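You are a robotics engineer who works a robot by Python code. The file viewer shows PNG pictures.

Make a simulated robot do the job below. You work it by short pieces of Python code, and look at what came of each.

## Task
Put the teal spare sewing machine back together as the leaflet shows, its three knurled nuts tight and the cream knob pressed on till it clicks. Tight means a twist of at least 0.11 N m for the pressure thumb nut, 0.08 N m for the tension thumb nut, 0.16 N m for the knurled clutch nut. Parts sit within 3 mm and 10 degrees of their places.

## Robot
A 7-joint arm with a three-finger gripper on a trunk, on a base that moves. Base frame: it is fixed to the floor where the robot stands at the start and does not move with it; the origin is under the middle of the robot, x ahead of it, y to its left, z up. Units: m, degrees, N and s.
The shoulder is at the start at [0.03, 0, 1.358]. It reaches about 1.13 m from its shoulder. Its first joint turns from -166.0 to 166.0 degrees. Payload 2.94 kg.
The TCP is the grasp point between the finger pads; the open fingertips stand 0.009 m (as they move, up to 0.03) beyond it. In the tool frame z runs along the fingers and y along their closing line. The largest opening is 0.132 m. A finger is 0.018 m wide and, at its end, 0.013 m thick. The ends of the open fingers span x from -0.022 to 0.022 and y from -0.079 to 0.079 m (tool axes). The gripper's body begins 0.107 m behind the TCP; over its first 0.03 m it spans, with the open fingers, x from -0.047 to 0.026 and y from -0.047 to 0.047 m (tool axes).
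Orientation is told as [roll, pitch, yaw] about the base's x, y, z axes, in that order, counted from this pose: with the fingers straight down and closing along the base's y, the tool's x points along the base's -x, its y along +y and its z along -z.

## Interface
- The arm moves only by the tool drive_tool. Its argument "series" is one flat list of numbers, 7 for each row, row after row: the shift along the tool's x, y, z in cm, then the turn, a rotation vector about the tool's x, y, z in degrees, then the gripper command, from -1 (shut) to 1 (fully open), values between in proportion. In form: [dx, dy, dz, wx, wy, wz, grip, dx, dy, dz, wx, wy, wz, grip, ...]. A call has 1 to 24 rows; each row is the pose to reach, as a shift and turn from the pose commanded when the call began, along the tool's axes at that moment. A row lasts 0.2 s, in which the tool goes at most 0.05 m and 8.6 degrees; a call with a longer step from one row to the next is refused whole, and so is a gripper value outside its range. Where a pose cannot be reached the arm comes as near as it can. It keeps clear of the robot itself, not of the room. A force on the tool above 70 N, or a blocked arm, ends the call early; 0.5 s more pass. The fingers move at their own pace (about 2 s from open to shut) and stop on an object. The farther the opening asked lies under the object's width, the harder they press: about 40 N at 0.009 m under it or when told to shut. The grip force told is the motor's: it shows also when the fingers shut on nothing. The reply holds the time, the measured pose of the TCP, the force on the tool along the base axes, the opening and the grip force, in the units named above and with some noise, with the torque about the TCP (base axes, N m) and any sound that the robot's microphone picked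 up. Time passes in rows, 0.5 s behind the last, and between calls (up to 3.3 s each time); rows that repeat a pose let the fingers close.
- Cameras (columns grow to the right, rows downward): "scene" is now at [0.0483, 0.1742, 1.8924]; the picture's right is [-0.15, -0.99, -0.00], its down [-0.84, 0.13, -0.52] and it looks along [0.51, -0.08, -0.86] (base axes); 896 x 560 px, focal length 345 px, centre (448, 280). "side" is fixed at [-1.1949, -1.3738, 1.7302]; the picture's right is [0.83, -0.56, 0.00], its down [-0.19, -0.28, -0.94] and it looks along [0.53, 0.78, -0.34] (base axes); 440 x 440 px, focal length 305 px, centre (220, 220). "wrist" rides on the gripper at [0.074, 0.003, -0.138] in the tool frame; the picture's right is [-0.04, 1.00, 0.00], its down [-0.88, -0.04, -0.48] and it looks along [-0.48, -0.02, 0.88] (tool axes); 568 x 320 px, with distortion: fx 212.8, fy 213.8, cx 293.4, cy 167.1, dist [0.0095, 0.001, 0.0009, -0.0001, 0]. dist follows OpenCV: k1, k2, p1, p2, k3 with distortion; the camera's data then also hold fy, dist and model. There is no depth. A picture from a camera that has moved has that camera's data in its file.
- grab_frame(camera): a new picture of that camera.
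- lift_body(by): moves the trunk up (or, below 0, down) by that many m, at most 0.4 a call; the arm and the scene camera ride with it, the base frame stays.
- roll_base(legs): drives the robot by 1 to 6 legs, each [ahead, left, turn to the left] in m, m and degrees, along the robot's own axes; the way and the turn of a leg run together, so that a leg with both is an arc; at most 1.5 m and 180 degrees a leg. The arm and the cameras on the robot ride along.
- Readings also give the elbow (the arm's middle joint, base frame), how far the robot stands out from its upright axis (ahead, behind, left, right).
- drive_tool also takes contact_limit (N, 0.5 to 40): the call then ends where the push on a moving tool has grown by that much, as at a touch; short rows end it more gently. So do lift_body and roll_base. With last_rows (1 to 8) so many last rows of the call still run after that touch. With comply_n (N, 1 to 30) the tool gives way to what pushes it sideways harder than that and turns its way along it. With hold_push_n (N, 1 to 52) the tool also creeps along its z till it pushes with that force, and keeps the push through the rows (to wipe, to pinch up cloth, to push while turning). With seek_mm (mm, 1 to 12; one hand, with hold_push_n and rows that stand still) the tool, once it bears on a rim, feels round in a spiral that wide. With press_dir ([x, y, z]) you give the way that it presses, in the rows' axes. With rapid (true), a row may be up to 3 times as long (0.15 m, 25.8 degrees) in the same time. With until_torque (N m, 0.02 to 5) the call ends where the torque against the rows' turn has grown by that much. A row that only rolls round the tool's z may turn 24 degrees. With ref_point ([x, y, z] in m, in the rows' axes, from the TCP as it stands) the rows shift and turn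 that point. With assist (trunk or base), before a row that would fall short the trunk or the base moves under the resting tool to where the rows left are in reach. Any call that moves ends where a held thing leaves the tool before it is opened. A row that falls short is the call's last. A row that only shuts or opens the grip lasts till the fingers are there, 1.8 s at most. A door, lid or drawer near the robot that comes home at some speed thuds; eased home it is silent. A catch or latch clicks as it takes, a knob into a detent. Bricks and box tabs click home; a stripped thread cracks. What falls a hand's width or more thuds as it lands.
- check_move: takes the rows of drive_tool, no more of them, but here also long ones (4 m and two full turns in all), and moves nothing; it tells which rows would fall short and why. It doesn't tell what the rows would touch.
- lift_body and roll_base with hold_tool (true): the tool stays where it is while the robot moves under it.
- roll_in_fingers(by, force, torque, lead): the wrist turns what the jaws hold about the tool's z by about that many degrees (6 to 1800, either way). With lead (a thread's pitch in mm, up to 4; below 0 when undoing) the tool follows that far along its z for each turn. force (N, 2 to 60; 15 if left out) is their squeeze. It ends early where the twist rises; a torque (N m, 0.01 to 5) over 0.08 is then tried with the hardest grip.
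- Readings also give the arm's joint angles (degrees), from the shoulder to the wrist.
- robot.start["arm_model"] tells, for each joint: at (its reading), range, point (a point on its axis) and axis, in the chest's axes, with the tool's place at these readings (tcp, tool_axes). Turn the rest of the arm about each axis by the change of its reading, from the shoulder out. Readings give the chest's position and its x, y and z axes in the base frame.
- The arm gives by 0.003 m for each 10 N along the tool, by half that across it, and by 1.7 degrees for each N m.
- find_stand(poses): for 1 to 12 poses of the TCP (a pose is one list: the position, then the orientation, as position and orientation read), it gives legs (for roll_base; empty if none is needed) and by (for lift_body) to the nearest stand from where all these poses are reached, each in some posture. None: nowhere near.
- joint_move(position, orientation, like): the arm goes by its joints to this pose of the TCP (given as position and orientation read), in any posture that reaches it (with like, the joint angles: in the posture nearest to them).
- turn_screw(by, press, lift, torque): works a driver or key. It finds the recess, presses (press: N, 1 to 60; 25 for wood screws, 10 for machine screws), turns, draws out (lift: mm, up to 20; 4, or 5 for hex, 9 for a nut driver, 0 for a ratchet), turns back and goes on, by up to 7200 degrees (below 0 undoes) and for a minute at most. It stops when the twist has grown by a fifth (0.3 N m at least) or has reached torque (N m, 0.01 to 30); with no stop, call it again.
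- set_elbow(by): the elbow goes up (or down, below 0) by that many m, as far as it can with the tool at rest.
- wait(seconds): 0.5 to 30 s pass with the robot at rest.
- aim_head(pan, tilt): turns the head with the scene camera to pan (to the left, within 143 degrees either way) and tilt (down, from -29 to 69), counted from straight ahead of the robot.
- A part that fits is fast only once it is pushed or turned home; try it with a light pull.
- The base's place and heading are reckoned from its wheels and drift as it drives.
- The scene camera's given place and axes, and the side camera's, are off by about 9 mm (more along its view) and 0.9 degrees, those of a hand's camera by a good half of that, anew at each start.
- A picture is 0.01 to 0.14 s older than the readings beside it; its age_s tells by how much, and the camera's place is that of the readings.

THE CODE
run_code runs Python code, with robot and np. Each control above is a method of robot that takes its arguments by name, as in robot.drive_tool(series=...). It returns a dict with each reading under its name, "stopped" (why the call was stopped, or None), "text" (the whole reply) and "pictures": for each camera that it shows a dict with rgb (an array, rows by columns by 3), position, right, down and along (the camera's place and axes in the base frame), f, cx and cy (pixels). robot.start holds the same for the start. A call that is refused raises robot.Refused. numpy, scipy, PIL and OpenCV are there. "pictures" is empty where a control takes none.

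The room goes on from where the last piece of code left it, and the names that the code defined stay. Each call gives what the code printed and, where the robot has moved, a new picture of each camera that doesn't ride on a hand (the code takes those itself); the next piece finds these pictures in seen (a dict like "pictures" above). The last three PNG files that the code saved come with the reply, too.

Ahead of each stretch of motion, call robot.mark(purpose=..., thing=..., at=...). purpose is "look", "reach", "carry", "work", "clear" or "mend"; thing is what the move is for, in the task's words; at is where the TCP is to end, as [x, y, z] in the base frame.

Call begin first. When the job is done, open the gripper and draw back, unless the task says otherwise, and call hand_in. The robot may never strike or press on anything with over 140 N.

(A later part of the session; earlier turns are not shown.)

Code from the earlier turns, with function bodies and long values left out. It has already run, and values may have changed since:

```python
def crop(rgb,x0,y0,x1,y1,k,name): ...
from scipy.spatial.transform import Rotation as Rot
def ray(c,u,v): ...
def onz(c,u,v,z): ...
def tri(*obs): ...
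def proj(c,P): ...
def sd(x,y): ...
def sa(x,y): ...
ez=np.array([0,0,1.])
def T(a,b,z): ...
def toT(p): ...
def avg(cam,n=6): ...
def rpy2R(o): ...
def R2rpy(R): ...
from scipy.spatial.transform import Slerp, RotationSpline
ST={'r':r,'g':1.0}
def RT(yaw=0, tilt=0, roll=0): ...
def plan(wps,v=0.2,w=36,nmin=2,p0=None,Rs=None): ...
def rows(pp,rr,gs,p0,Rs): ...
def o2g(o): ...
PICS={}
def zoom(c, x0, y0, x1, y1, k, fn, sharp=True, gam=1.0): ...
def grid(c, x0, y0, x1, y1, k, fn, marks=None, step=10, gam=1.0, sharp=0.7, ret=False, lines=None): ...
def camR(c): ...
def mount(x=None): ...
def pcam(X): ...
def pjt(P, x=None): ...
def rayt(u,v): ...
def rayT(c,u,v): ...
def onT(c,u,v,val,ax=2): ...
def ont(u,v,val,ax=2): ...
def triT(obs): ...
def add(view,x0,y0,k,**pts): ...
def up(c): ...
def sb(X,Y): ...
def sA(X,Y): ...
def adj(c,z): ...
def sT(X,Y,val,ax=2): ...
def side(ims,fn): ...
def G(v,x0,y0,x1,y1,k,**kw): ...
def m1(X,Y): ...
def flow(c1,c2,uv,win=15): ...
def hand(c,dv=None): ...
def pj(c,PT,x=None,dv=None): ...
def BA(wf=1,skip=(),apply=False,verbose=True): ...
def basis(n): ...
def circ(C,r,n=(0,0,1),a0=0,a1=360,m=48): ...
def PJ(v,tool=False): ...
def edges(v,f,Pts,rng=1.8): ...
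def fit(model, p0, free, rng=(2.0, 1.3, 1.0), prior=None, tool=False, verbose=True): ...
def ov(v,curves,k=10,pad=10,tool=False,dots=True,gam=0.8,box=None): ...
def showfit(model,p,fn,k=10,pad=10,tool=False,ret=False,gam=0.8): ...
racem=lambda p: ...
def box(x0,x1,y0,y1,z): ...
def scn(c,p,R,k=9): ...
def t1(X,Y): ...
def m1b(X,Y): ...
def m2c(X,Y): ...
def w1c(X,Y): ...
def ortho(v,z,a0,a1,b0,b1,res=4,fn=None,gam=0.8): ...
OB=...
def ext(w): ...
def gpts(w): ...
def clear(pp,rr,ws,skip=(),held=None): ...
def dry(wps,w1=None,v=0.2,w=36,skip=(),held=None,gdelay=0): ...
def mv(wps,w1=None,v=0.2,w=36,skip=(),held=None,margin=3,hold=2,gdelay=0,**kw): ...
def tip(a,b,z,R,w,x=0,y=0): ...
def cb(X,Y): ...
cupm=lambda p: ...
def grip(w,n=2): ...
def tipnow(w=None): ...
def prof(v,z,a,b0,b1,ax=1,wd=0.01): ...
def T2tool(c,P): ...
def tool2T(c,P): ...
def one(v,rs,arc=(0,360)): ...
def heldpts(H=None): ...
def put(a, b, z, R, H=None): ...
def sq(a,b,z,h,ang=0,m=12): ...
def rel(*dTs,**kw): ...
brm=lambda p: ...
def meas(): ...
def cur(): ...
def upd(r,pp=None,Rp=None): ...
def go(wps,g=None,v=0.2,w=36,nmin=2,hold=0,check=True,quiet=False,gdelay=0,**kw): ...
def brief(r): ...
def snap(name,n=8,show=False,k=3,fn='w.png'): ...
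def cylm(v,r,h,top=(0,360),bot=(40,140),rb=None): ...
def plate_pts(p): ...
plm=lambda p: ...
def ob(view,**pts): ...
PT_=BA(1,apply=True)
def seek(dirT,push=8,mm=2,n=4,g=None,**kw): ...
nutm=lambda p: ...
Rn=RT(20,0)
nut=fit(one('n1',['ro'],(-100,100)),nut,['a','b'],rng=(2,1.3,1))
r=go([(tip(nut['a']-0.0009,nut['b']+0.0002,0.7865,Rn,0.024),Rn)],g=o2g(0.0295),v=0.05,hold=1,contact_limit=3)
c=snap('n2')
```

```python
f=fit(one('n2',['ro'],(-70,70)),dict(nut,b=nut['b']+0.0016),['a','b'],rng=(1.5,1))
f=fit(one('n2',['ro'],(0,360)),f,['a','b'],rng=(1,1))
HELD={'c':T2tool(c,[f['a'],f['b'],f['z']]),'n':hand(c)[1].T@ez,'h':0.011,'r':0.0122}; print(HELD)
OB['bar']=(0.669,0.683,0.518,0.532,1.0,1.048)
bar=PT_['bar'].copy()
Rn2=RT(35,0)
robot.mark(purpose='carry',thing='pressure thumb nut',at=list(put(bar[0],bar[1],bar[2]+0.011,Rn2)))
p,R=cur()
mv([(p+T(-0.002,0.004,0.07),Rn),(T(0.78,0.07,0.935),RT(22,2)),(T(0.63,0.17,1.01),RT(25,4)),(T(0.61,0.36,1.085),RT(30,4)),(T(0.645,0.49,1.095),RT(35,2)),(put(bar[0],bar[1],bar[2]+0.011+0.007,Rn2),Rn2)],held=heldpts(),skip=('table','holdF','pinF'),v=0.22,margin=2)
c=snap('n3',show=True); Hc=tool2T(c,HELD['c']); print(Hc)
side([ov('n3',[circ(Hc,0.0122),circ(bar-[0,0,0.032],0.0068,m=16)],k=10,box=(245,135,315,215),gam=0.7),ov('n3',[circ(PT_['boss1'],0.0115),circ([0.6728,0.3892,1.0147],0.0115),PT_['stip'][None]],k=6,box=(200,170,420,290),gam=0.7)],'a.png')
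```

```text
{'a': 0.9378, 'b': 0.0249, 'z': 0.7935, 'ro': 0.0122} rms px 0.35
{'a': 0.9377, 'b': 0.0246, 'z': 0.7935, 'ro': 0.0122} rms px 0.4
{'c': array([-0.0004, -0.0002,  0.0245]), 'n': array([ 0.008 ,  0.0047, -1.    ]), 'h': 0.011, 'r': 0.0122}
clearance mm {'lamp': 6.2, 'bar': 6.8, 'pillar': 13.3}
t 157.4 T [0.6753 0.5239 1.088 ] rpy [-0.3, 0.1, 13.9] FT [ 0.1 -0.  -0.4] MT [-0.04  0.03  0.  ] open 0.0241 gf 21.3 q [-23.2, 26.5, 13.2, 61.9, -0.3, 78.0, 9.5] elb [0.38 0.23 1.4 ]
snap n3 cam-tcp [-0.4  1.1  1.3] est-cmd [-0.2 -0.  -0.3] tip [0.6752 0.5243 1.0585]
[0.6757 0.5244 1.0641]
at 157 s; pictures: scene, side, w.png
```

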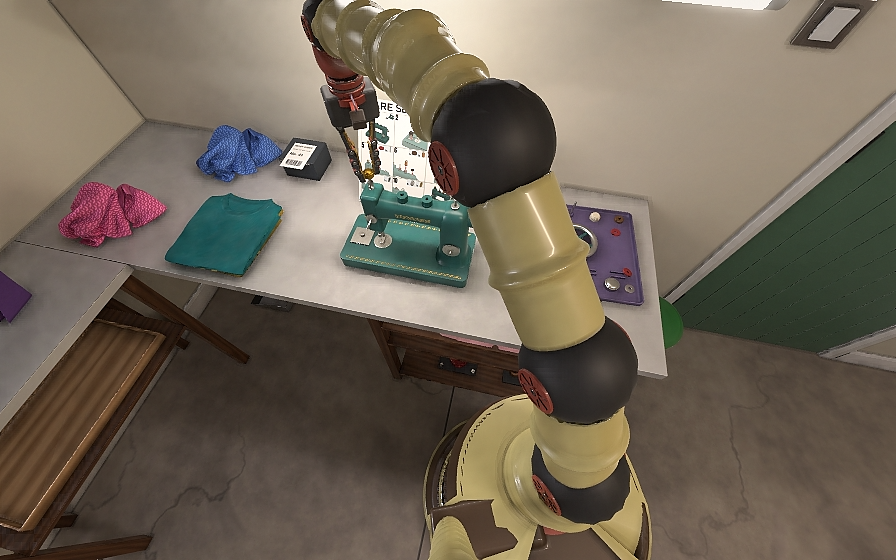

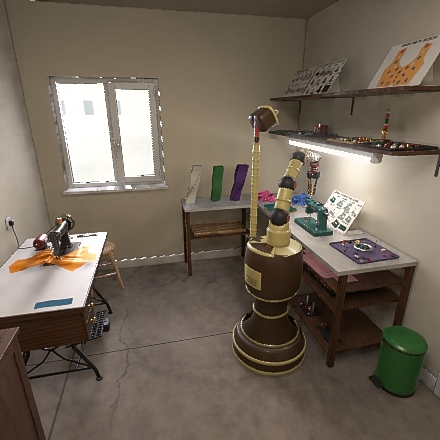

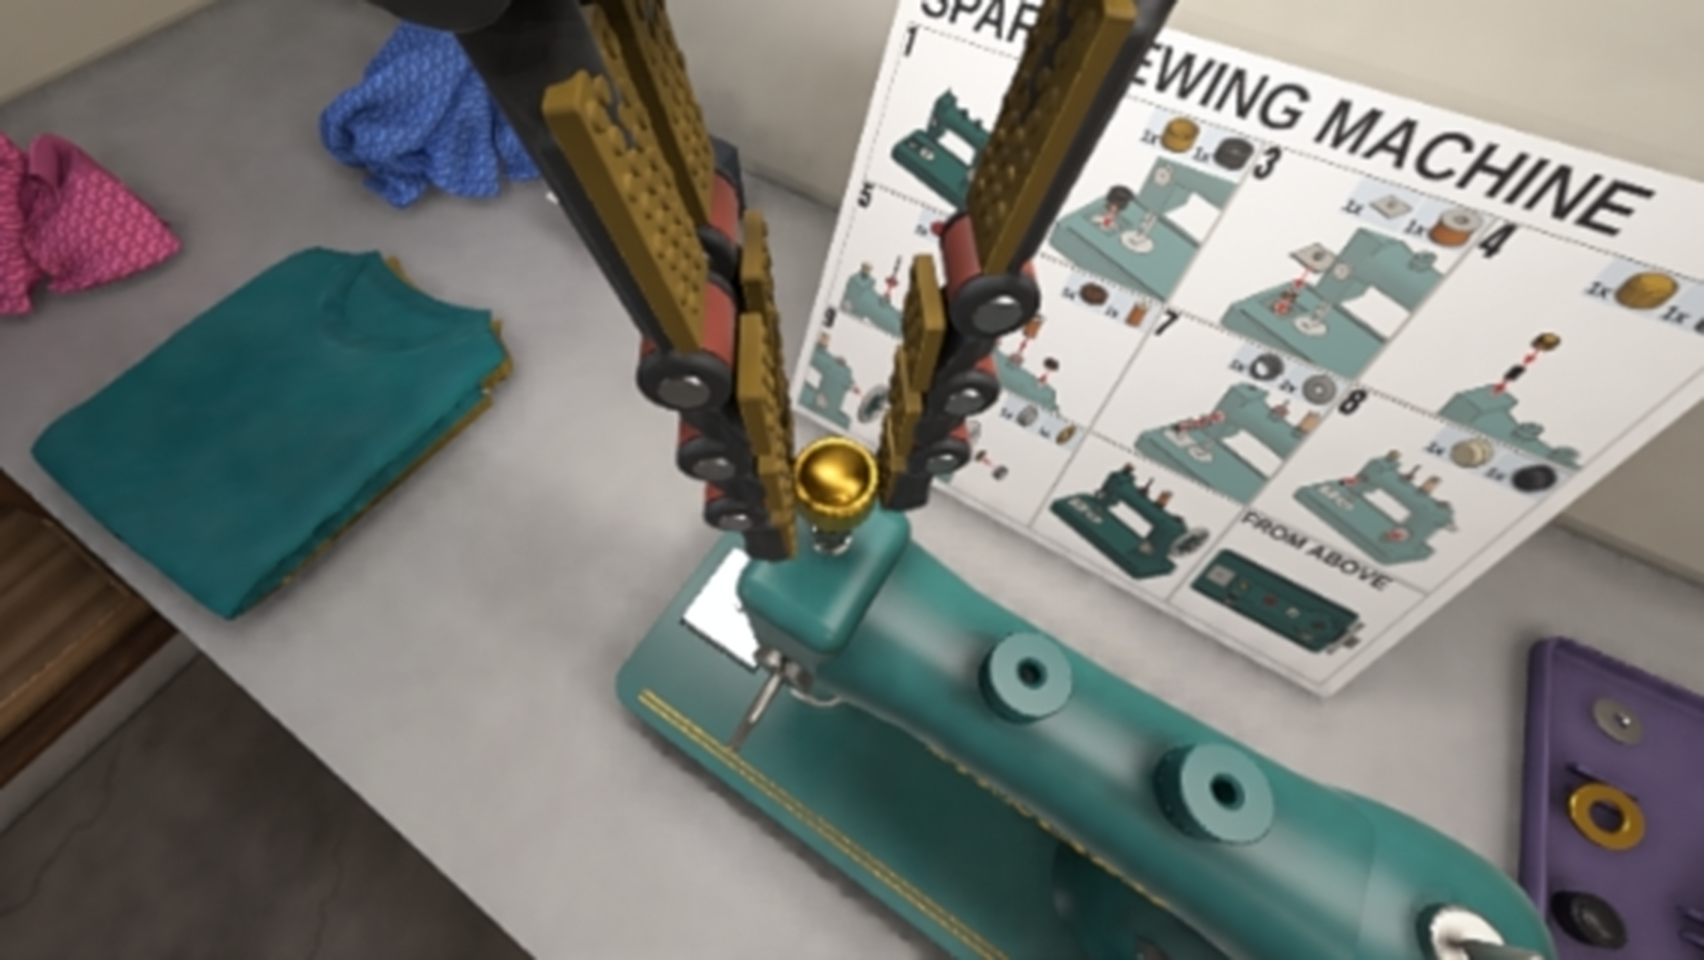

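```python
BOSS=[dict(a=0.6727,b=0.4491,z=1.0147,ro=0.0118),dict(a=0.6728,b=0.3892,z=1.0147,ro=0.0118)]
for v in ('sp3','sp7','n3'):
    print(v)
    for b_ in BOSS: fit(one(v,['ro'],(100,260)),b_,['a','b'],rng=(2,1.3,1))
c=PICS['n3']
print('sp7 bar',onT(PICS['sp7'],278.3,163.7,1.0474),'spring top',onT(PICS['sp7'],277.9,170.3,1.0355))
f=fit(one('n3',['ro'],(0,360)),dict(nut,a=Hc[0],b=Hc[1],z=Hc[2]),['a','b'],rng=(1.3,1))
side([ov('n3',[circ([f['a'],f['b'],f['z']],0.0122),circ(bar-[0,0,0.032],0.0068,m=16)],k=10,box=(245,135,315,215),gam=0.7),ov('n3',[circ(PT_['boss1'],0.0118),circ([0.6728,0.3892,1.0147],0.0118),PT_['stip'][None]],k=5,box=(200,170,430,290),gam=0.7)],'b.png')
```

```text
sp3
{'a': 0.6716, 'b': 0.4495, 'z': 1.0147, 'ro': 0.0118} rms px 0.2
{'a': 0.6718, 'b': 0.3897, 'z': 1.0147, 'ro': 0.0118} rms px 0.3
sp7
{'a': 0.6713, 'b': 0.4495, 'z': 1.0147, 'ro': 0.0118} rms px 0.27
{'a': 0.6717, 'b': 0.3897, 'z': 1.0147, 'ro': 0.0118} rms px 0.24
n3
{'a': 0.6713, 'b': 0.4499, 'z': 1.0147, 'ro': 0.0118} rms px 0.22
{'a': 0.6716, 'b': 0.3901, 'z': 1.0147, 'ro': 0.0118} rms px 0.33
sp7 bar [0.6758 0.5255 1.0474] spring top [0.6755 0.5258 1.0355]
{'a': 0.6758, 'b': 0.524, 'z': 1.0641, 'ro': 0.0122} rms px 0.31
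at 157 s; pictures: b.png
```

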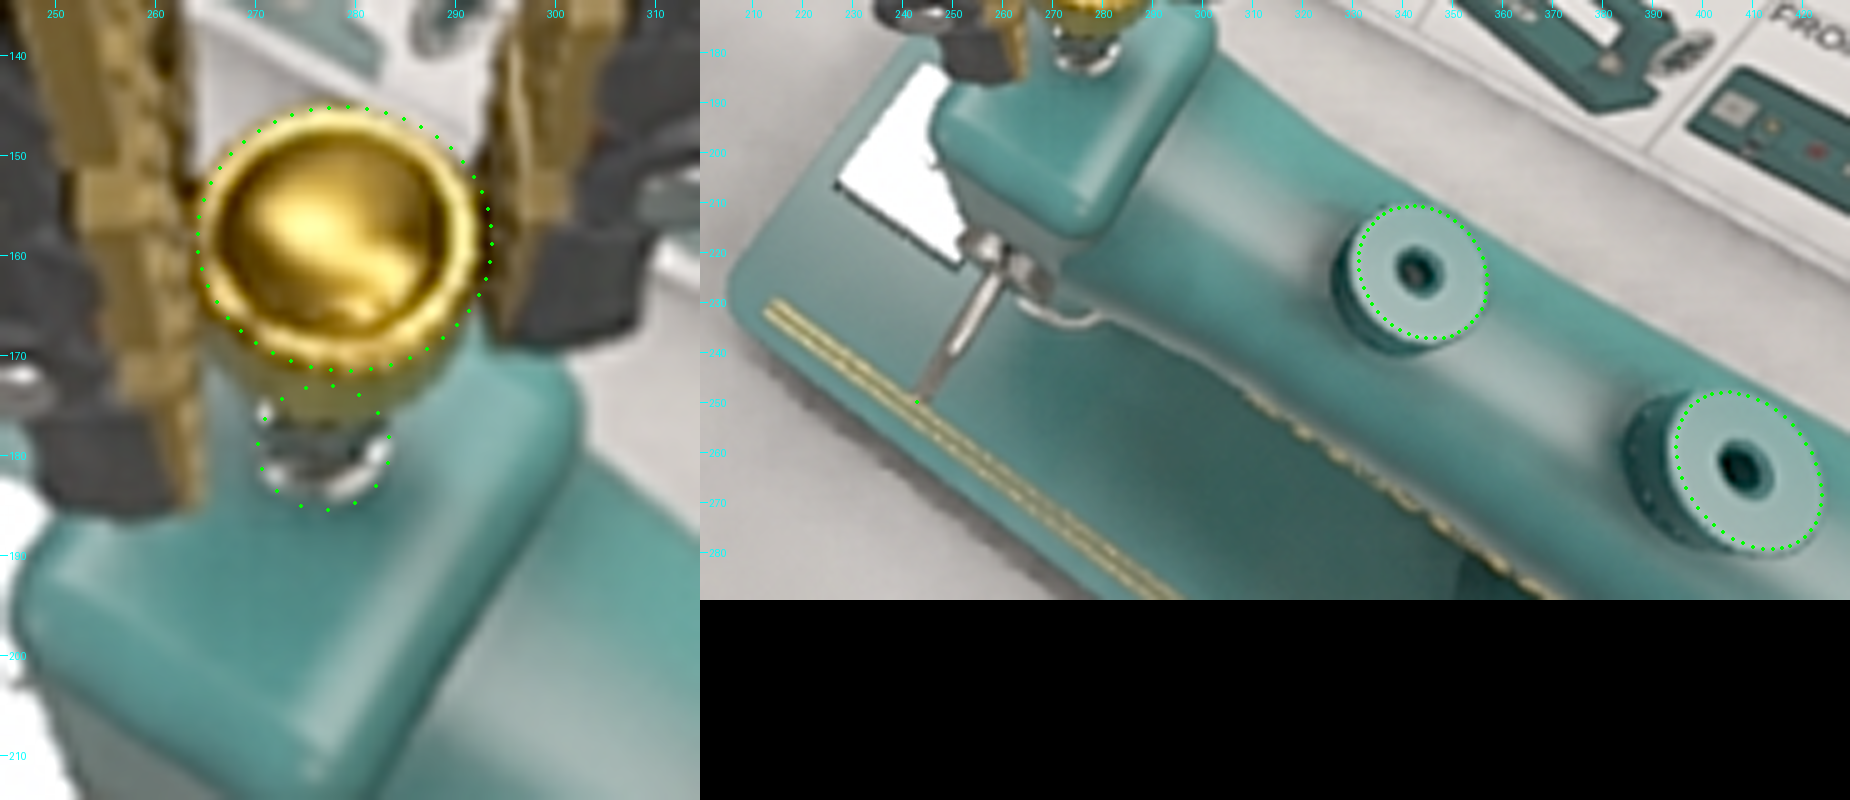

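```python
r=rel((-0.0001,0.0015,-0.003),(-0.0001,0.0015,-0.016),v=0.015,contact_limit=5)
c=snap('n4'); Hc=tool2T(c,HELD['c']); print(Hc)
for b_ in BOSS: fit(one('n4',['ro'],(100,260)),b_,['a','b'],rng=(2,1.3,1))
ov('n4',[circ(Hc,0.0122),circ(bar-[0,0,0.032],0.0068,m=16)],k=10,box=(245,135,315,205),gam=0.7).save('a.png')
```

```text
t 159.3 T [0.677  0.5259 1.0764] rpy [-0.3, -0.1, 13.7] FT [ 1.  -0.7  0.6] MT [-0.04 -0.03  0.  ] open 0.0241 gf 22.0 q [-23.3, 26.7, 13.9, 62.4, -0.4, 76.7, 9.6] elb [0.37 0.23 1.4 ]
   >> stopped in row 7: the force on the tool changed by as much as was asked; the commanded pose now lies on the row's line, as far along as the tool got
snap n4 cam-tcp [-0.5  0.4  1.1] est-cmd [-0.2  0.2  0.6] tip [0.6769 0.5259 1.0468]
[0.6773 0.526  1.0524]
{'a': 0.6725, 'b': 0.4503, 'z': 1.0147, 'ro': 0.0118} rms px 0.27
{'a': 0.6729, 'b': 0.3902, 'z': 1.0147, 'ro': 0.0118} rms px 0.31
at 159 s; pictures: scene, side, a.png
```

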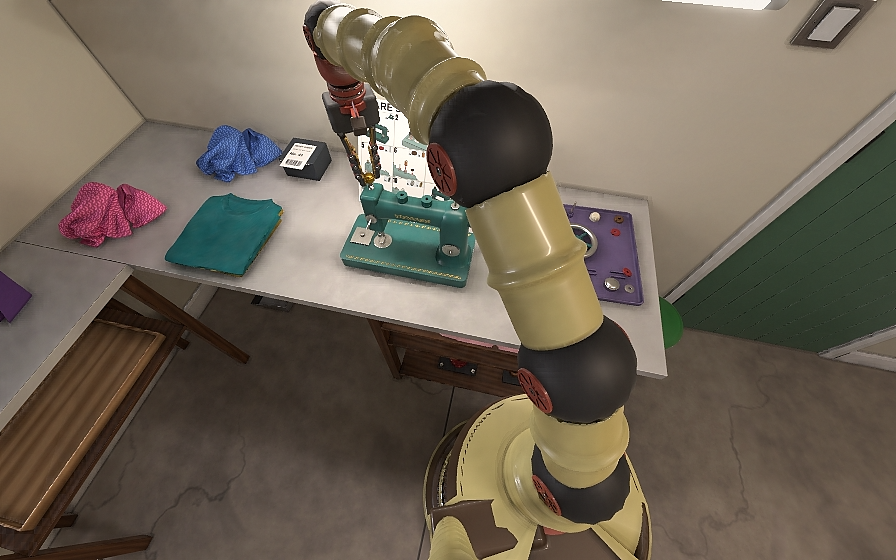

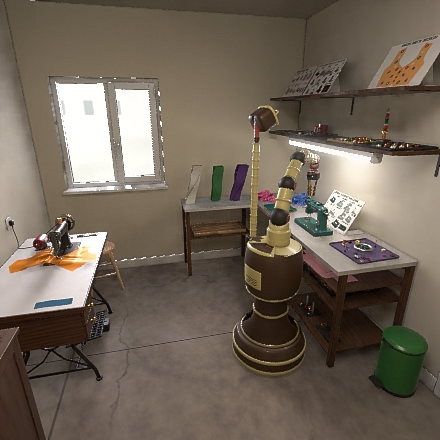

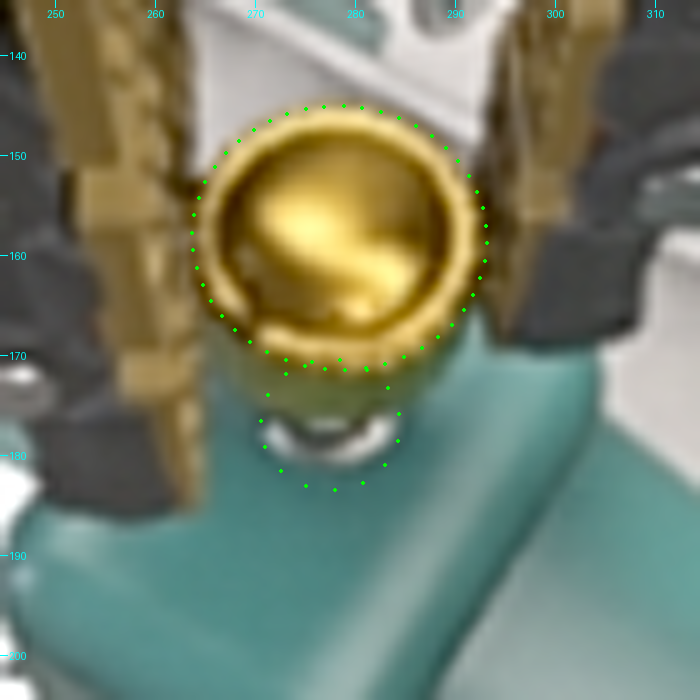

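```python
def roll(**kw):
    R=cur()[1]; r=robot.roll_in_fingers(**kw); ST['r']=r; pm,Rm=meas(); ST['pc']=pm; ST['Rc']=Rm; ST['g']=o2g(r['opening']); brief(r); return r
robot.mark(purpose='work',thing='pressure thumb nut',at=list(cur()[0]-[0,0,0.006]))
r=roll(by=720,force=15,torque=0.14,lead=1.0)
c=snap('n5')
f=fit(one('n5',['ro'],(0,360)),dict(nut,a=0.6765,b=0.5258,z=1.0505),['a','b'],rng=(2.5,1.3,1))
side([ov('n5',[circ([f['a'],f['b'],f['z']],0.0122)],k=10,box=(245,135,315,205),gam=0.7),G(avg('scene'),355,160,390,200,16)],'a.png')
```

```text
t 205.3 T [0.6754 0.5259 1.0753] rpy [-0.9, 0.6, 12.8] FT [-0.4 -0.7 -1.1] MT [ 0.03 -0.01  0.  ] open 0.0355 gf 0.0 q [-23.4, 27.0, 14.4, 61.6, -0.8, 77.4, 10.8] elb [0.38 0.23 1.4 ]
   >> fingers rolled: 720.0
   >> strokes: 6
snap n5 cam-tcp [ 0.6  0.1 -1.1] est-cmd [ 0.3  0.1 -0.5] tip [0.6758 0.5254 1.045 ]
{'a': 0.677, 'b': 0.5262, 'z': 1.0505, 'ro': 0.0122} rms px 0.45
at 205 s; pictures: scene, side, a.png
```

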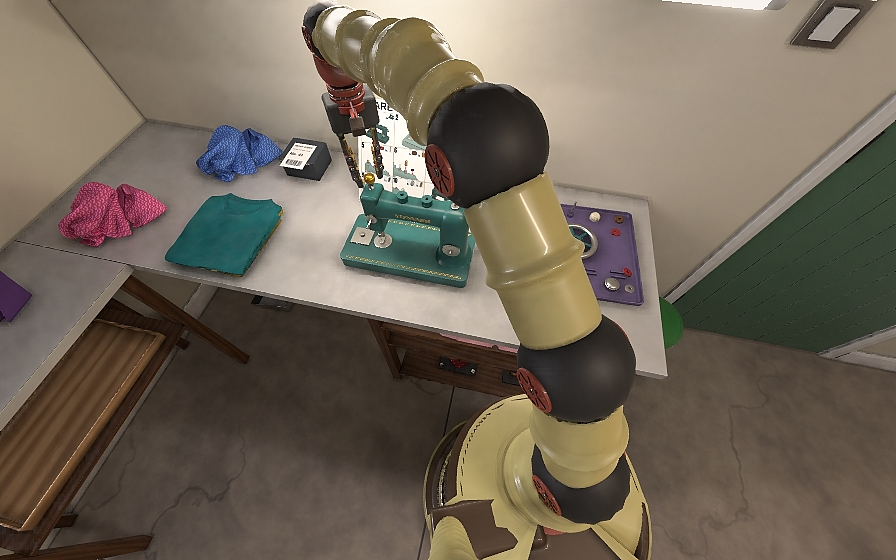

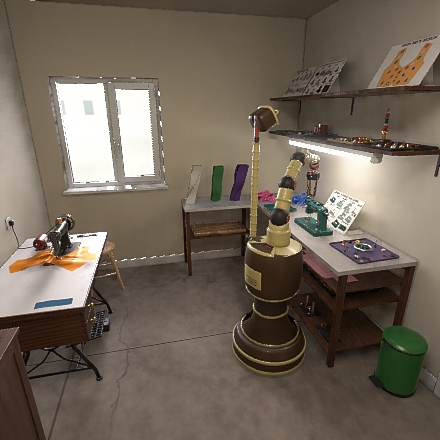

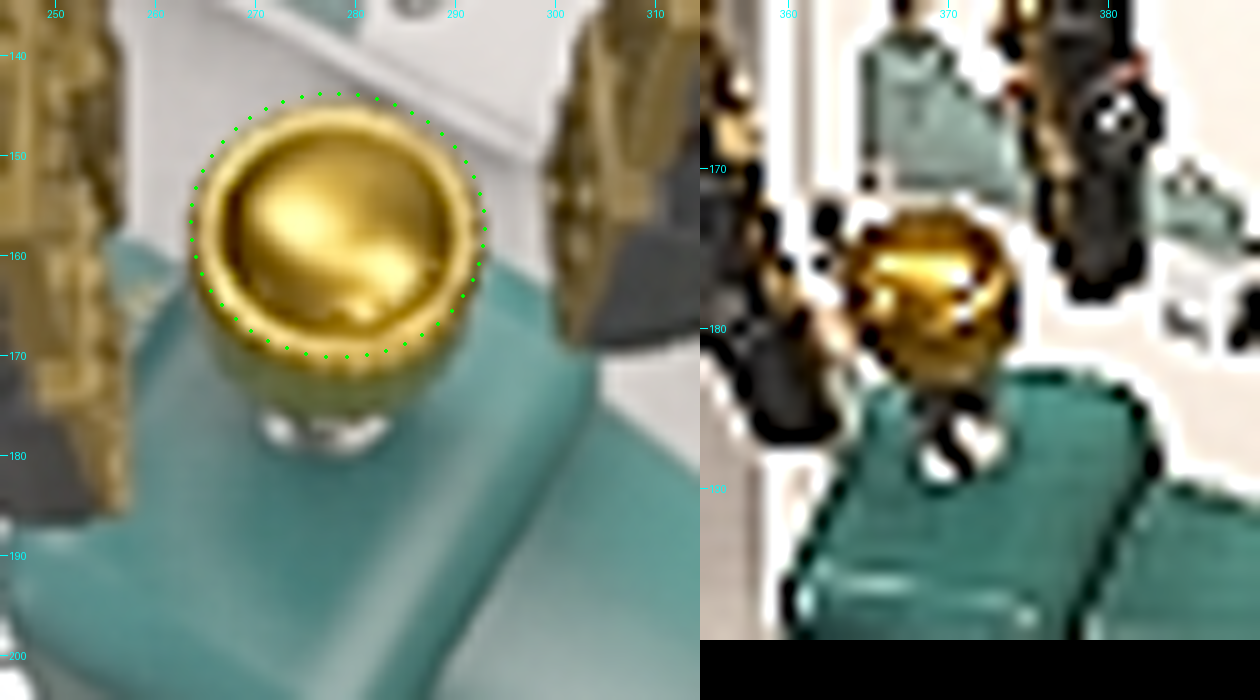

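```python
r=roll(by=1800,force=15,torque=0.14,lead=1.0)
c=snap('n6')
side([G('n6',245,135,315,205,10,gam=0.7),G(avg('scene'),355,160,390,200,16)],'a.png')
```

```text
t 260.1 T [0.6758 0.527  1.072 ] rpy [-0.7, 1.1, 72.2] FT [-0.2 -0.5 -0.1] MT [-0.02 -0.01 -0.01] open 0.0355 gf 0.0 q [-23.7, 26.6, 14.7, 62.0, -1.3, 76.6, -48.2] elb [0.38 0.23 1.4 ]
   >> fingers rolled: 709.0
   >> strokes: 7
   >> stopped: the twist at the wrist rose to the torque asked for
snap n6 cam-tcp [-0.7 -1.6 -0.3] est-cmd [-0.3 -0.8 -0.1] tip [0.6759 0.5256 1.0421]
at 260 s; pictures: scene, side, a.png
```

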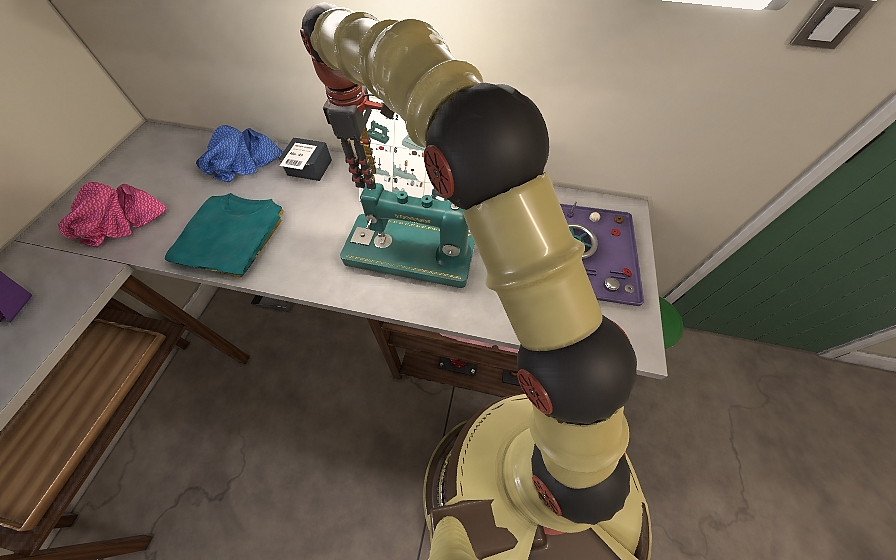

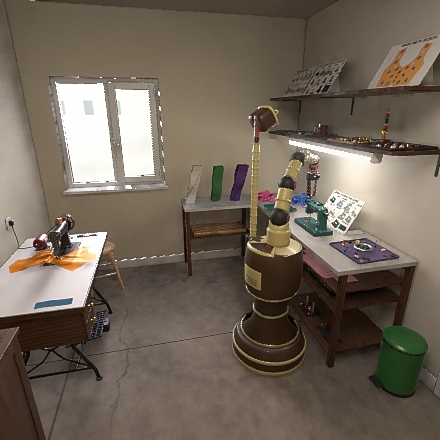

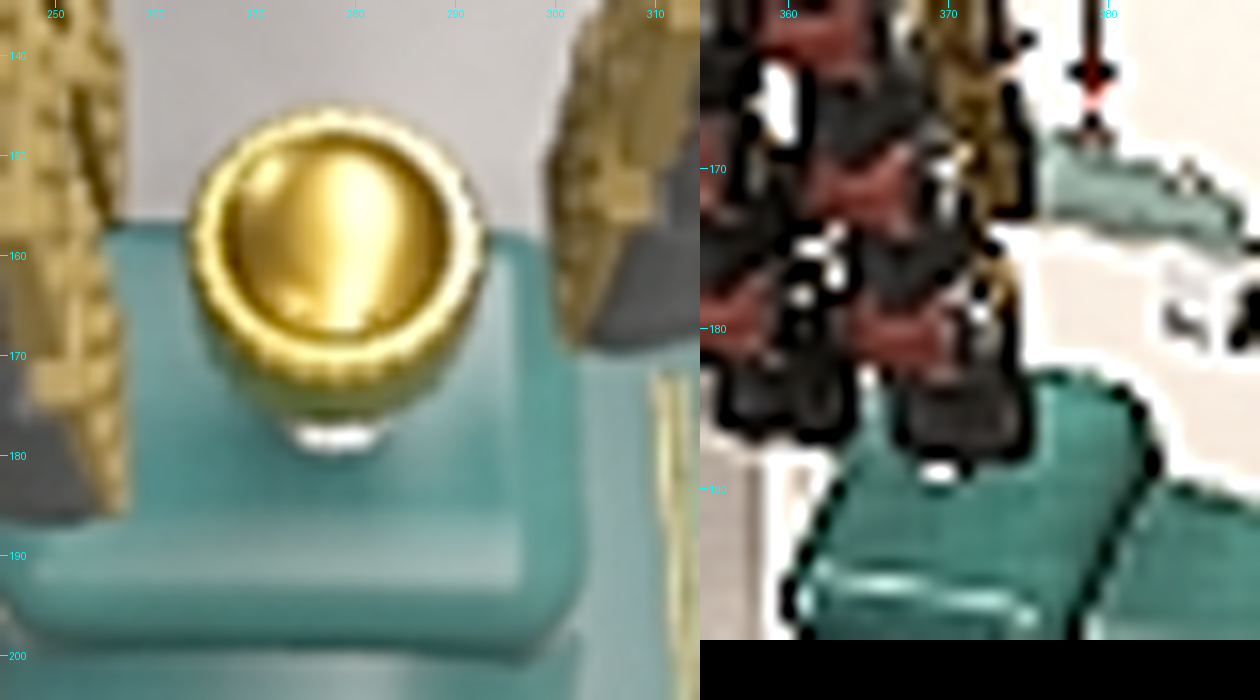

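```python
g=o2g(0.015)
r=robot.drive_tool(series=[0,0,0,0,0,0,g]*2); ST['g']=g; upd(r); brief(r); m0=r['ft_torque']
tq=[]
for i in range(3):
    r=robot.drive_tool(series=[0,0,0,0,0,0.75,g,0,0,0,0,0,1.5,g],until_torque=0.2); upd(r); tq.append(r['ft_torque'][2]); print(r['orientation'],r['ft_torque'],r['stopped'],[l for l in r['text'].split('\n') if 'sound' in l or 'heard' in l])
    if r['ft_torque'][2]-m0[2]>0.16 or r['stopped']: break
brief(r)
```

```text
t 261.6 T [0.6752 0.5255 1.0727] rpy [-0.6, 1.1, 72.2] FT [-0.5  0.2 -0.2] MT [-0.03  0.02 -0.03] open 0.0242 gf 33.1 q [-23.7, 26.7, 14.7, 61.9, -1.3, 76.7, -48.2] elb [0.38 0.23 1.4 ]
[-0.6, 1.0, 71.0] [-0.05, -0.05, 0.15] None []
t 262.1 T [0.6753 0.5254 1.0727] rpy [-0.6, 1.0, 71.0] FT [ 2.6 -1.  -0.1] MT [-0.03 -0.06  0.15] open 0.0242 gf 32.7 q [-23.6, 26.5, 14.8, 62.1, -1.2, 76.5, -47.1] elb [0.37 0.23 1.4 ]
at 262 s; pictures: scene, side
```

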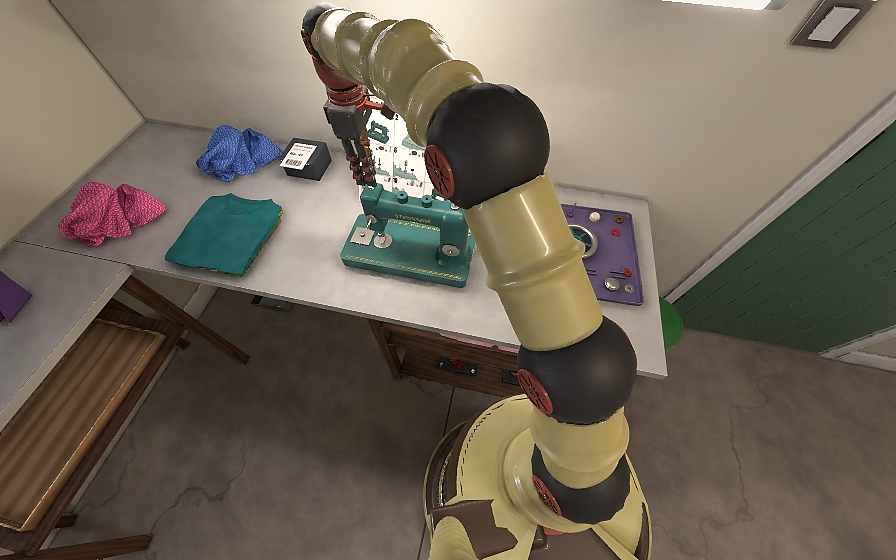

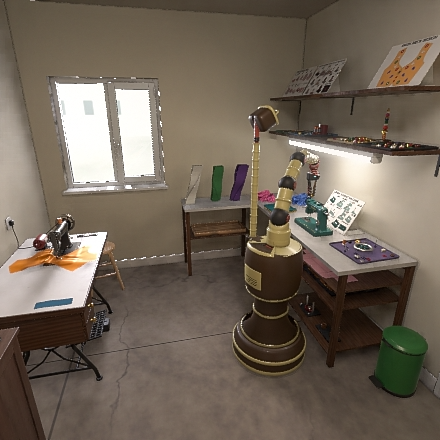

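```python
OB['bar']=(0.663,0.688,0.513,0.538,1.0,1.053)
robot.mark(purpose='clear',thing='pressure thumb nut',at=list(cur()[0]+[0,0,0.018]))
ST['pc'],ST['Rc']=meas()
grip(0.035,1)
Rpin=RT(0,3); pinN=np.array([0.6692,-0.0149,0.8443])
def tipx(a,b,z,R,w,x,up_=0.015):  # pose that puts the tool point (x,0,ext-up_) at a,b,z+up_
    return T(a,b,z+up_)-R@np.array([x,0,ext(w)-up_])
robot.mark(purpose='reach',thing='spool pin',at=list(tipx(pinN[0],pinN[1],0.8145,Rpin,0.006,0.0065)))
p,R=cur()
mv([(p+T(-0.002,0,0.018),R),(T(0.62,0.47,1.095),RT(75,3)),(T(0.59,0.28,1.06),RT(40,3)),(T(0.62,0.07,0.95),RT(10,3)),(tipx(pinN[0],pinN[1],0.856,Rpin,0.018,0.0065),Rpin)],w1=0.018,v=0.22,margin=2,gdelay=4)
c=snap('pin1')
G('pin1',245,135,315,225,10,gam=0.8).save('a.png')
print(pj(c,[pinN,[0.6692,-0.0149,0.792]]))
```

```text
t 263.2 T [0.6753 0.5266 1.0719] rpy [-0.5, 0.9, 70.3] FT [ 1.2 -0.2 -0.3] MT [ 0.04 -0.02  0.05] open 0.035 gf 0.1 q [-23.6, 26.5, 14.8, 62.1, -1.2, 76.5, -46.5] elb [0.38 0.23 1.4 ]
clearance mm {'bar': 5.1, 'pinN': 11.0, 'lamp': 11.9}
t 267.9 T [ 0.671  -0.0133  0.8856] rpy [-0.3, -3.0, -21.9] FT [ 0.4 -0.1 -0.1] MT [ 0.    0.02 -0.03] open 0.0179 gf 0.0 q [27.4, 0.9, 36.3, 101.2, 0.3, 38.5, -5.7] elb [0.35 0.02 1.43]
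snap pin1 cam-tcp [-0.6 -0.9  0.3] est-cmd [-0.3 -0.5  0.1] tip [ 0.6722 -0.0139  0.8555]
[[279.3734 170.5159]
 [278.5111 192.0817]]
at 268 s; pictures: scene, side, a.png
```

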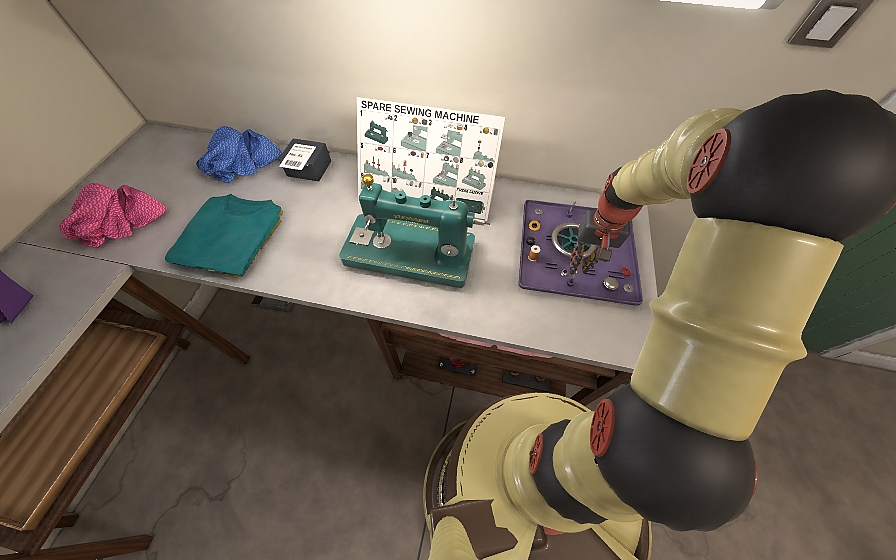

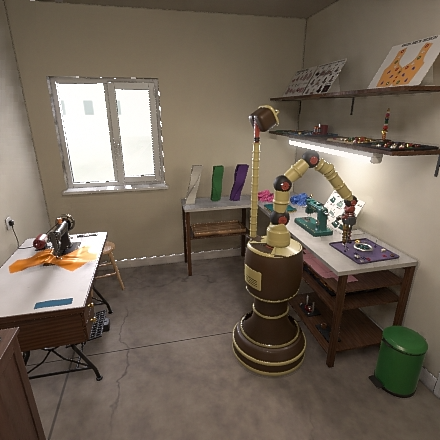

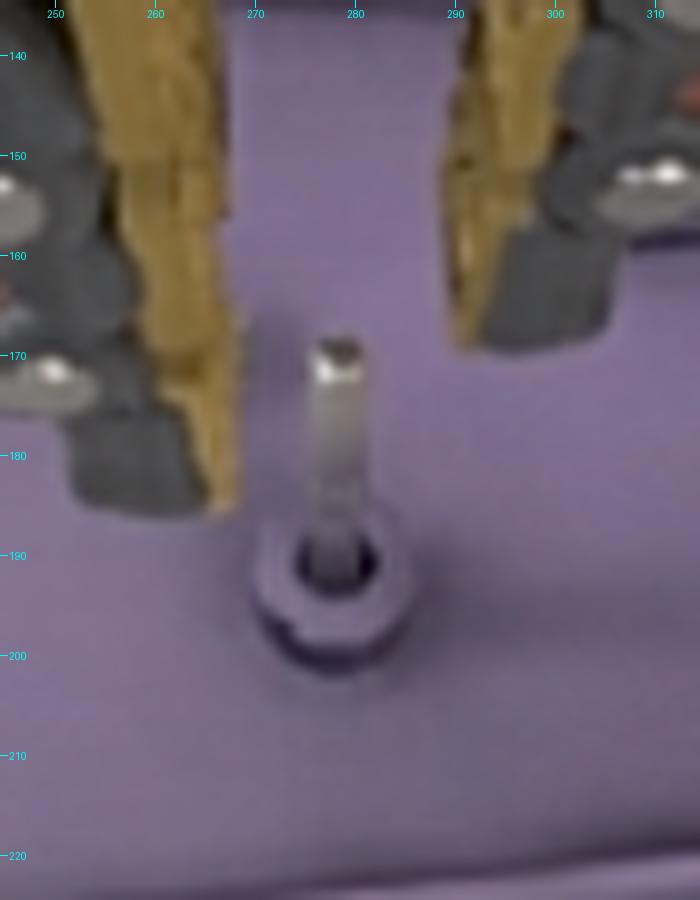

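```python
pt=onT(c,278.3,170.6,0.8443); hb=onT(c,278,190.8,0.792); print(pt,hb)
ST['Rc']=Slerp([0,1],Rot.from_matrix([ST['Rc'],hand(c)[1]]))(0.5).as_matrix()
go([(tipx(pt[0],pt[1],0.850,Rpin,0.006,0.0065),Rpin),(tipx(pt[0],pt[1],0.8145,Rpin,0.006,0.0065),Rpin)],g=o2g(0.014),v=0.05,hold=1)
c=snap('pin2')
print(T2tool(c,pt),T2tool(c,[pt[0],pt[1],0.8145]))
G('pin2',245,120,315,210,10,gam=0.8,marks=pj(c,[pt,hb])).save('a.png')
```

```text
[ 0.6692 -0.0139  0.8443] [ 0.6707 -0.0144  0.792 ]
t 269.4 T [ 0.6759 -0.0142  0.8437] rpy [0.4, -3.3, -21.4] FT [-0.1  0.3  0.1] MT [-0.01  0.02  0.02] open 0.0138 gf 0.1 q [27.7, 4.2, 38.6, 100.1, 1.5, 33.8, -7.5] elb [0.38 0.01 1.42]
snap pin2 cam-tcp [-0.1  0.7  1.8] est-cmd [0.5 0.2 0.3] tip [ 0.6776 -0.0137  0.8145]
[ 0.0067 -0.0001 -0.    ] [ 0.0084 -0.0003  0.0297]
at 269 s; pictures: scene, side, a.png
```

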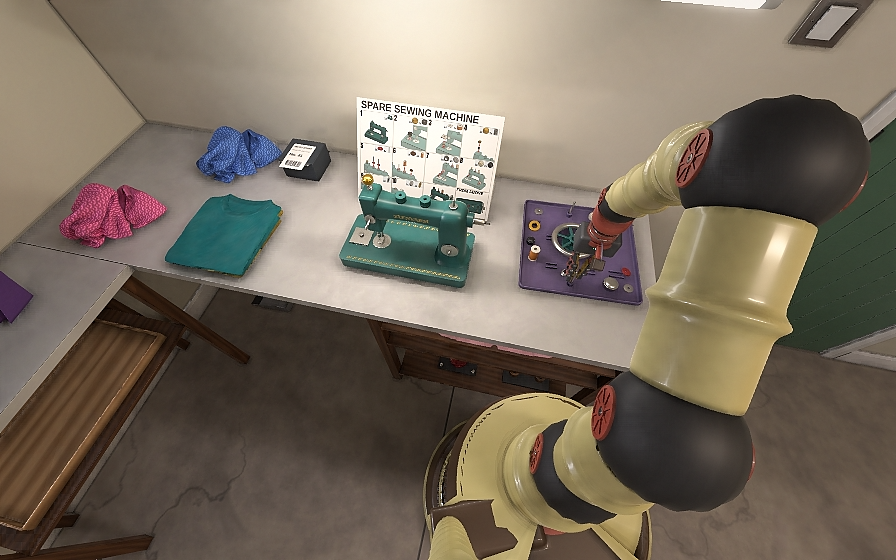

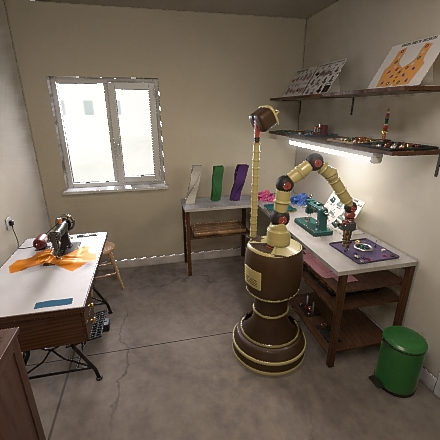

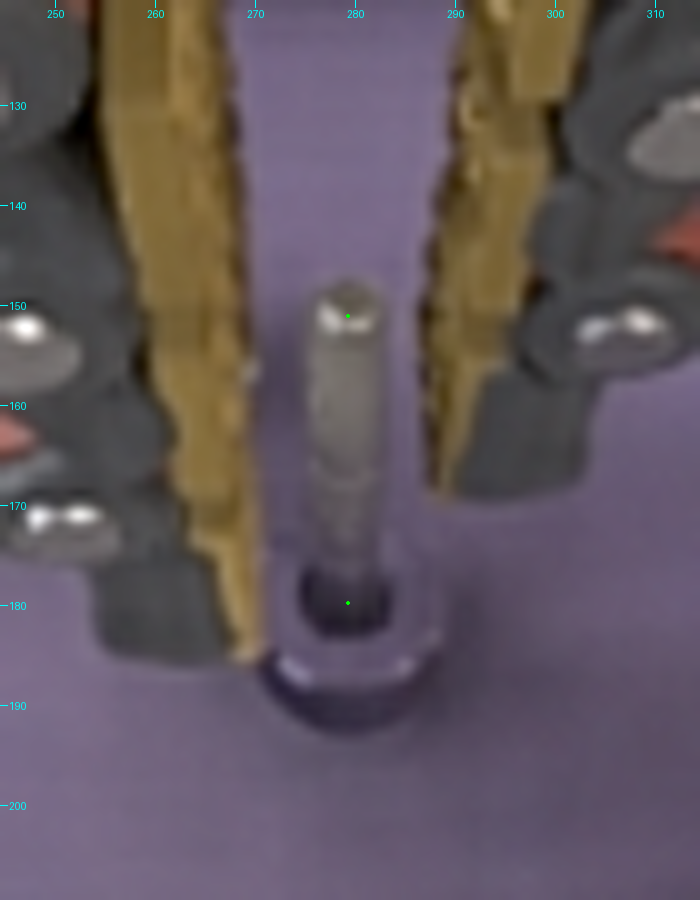

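```python
grip(0.001,3); c=snap('pin3')
a=G('pin3',250,130,310,205,10,gam=0.8)
assert ST['r']['opening']>0.002
robot.mark(purpose='carry',thing='spool pin',at=list(T(0.68,0.449,1.065)))
OB.pop('pinN')
r=rel((0,0,0.03),v=0.06,hold=1); c=snap('pin4')
side([a,G('pin4',250,130,310,205,10,gam=0.8)],'a.png')
```

```text
t 271.0 T [ 0.676  -0.0142  0.8438] rpy [0.4, -3.1, -21.4] FT [-0.2 -0.2  0.4] MT [0.   0.   0.02] open 0.0054 gf 38.6 q [27.7, 4.2, 38.5, 100.1, 1.5, 33.9, -7.5] elb [0.38 0.01 1.42]
snap pin3 cam-tcp [-0.1  0.7  1.9] est-cmd [0.1 0.  0.1] tip [ 0.6776 -0.0137  0.8147]
t 272.2 T [ 0.6772 -0.0133  0.8746] rpy [0.4, -3.1, -21.4] FT [-0.5  0.1 -0.3] MT [-0.02 -0.01  0.01] open 0.0054 gf 39.0 q [27.7, 2.1, 36.8, 100.5, 1.4, 37.3, -7.3] elb [0.36 0.02 1.43]
snap pin4 cam-tcp [-2.5  0.2  0.9] est-cmd [-0.7  0.4  0.4] tip [ 0.6776 -0.013   0.845 ]
at 272 s; pictures: scene, side, a.png
```

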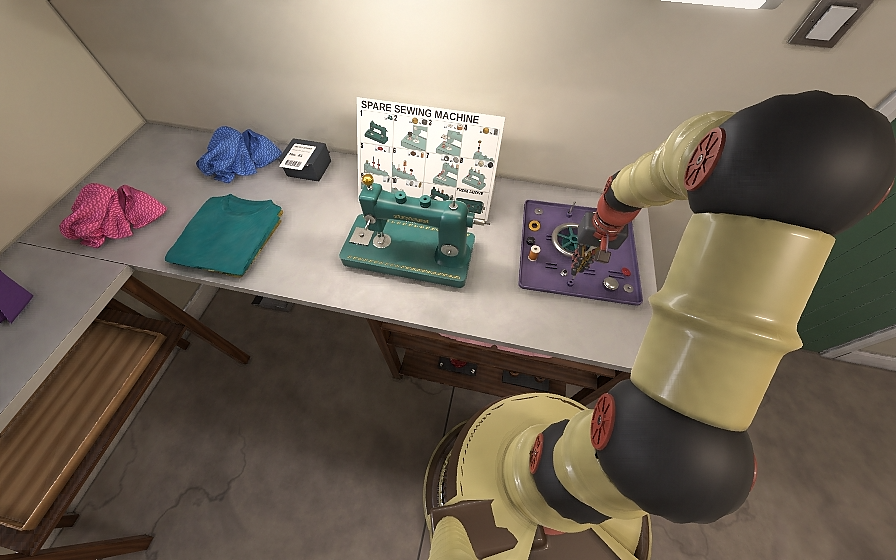

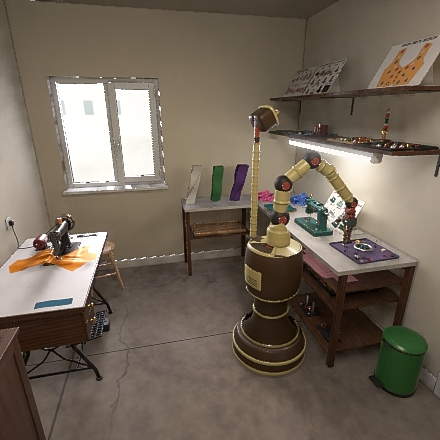

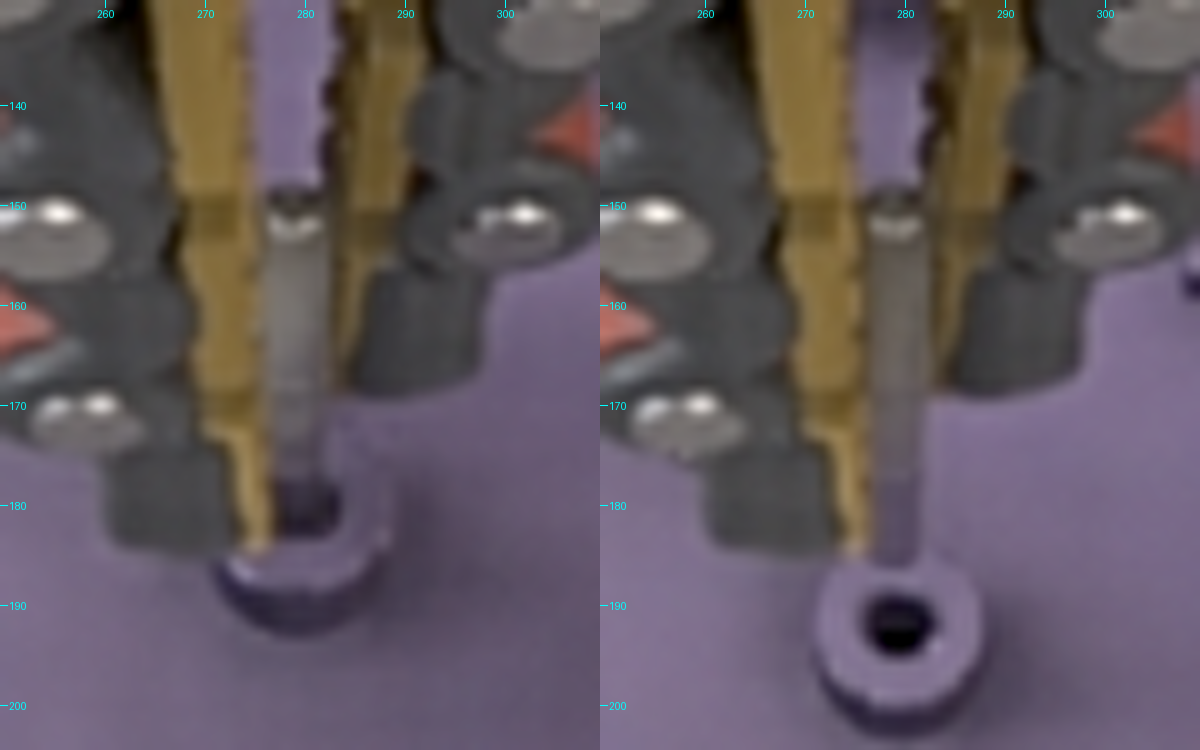

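```python
c3=PICS['pin3']
zb_=T2tool(c3,[0.6707,-0.0144,0.783])[2]
pb=ont(278.8,183.9,zb_); ptp=ont(278.7,150.7,T2tool(c3,pt)[2]); print(pb,ptp,tool2T(c3,pb),np.linalg.norm(pb-ptp))
HELD={'c':ptp,'n':(ptp-pb)/np.linalg.norm(pb-ptp),'h':np.linalg.norm(pb-ptp),'r':0.003,'b':pb}
def align(R,n_tool,n_T):   # smallest turn that brings the tool-frame axis onto a table-frame direction
    a=R@n_tool; b=T(*n_T); b/=np.linalg.norm(b); v=np.cross(a,b); return Rot.from_rotvec(v/max(np.linalg.norm(v),1e-9)*np.arctan2(np.linalg.norm(v),a@b)).as_matrix()@R
def putb(a,b,z,R): return T(a,b,z)-R@HELD['b']
Rq=align(Rpin,HELD['n'],(0,0,1)); print(R2rpy(Rq))
B1=np.array([0.6727,0.4491,1.0147]); B2=np.array([0.6728,0.3892,1.0147])
mv([(T(0.655,0.02,0.92),Rq),(T(0.60,0.17,1.02),Rq),(T(0.60,0.33,1.09),Rq),(T(0.645,0.43,1.095),Rq),(putb(B1[0],B1[1],B1[2]+0.012,Rq),Rq)],held=heldpts(),v=0.22,margin=2)
c=snap('pin5'); Hb=tool2T(c,HELD['b']); print(Hb,toT(hand(c)[1]@HELD['n']))
side([ov('pin5',[circ(Hb,0.0027,m=12),circ(B1,0.0125),circ(B1,0.0035,m=12)],k=11,box=(250,140,310,215),gam=0.8),G('pin5',250,140,310,215,11,gam=0.8)],'a.png')
```

```text
[ 0.0087 -0.0005  0.0614] [0.0064 0.0003 0.0001] [ 0.6706 -0.0139  0.783 ] 0.06134082156916578
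[  0.7888  -2.2159 -21.3359]
clearance mm {'arm': 11.2, 'lamp': 14.1}
t 276.3 T [0.6787 0.4471 1.0881] rpy [0.8, -2.2, -21.4] FT [ 0.3  0.1 -0.1] MT [ 0.04 -0.02 -0.05] open 0.0054 gf 38.3 q [-18.4, 16.1, 17.8, 72.5, -0.9, 71.2, 40.2] elb [0.35 0.18 1.44]
snap pin5 cam-tcp [-0.5  1.   0.6] est-cmd [-0.4 -0.4  0.2] tip [0.6796 0.448  1.0583]
[0.6721 0.4479 1.0268] [0.0006 0.0001 1.    ]
at 276 s; pictures: scene, side, a.png
```

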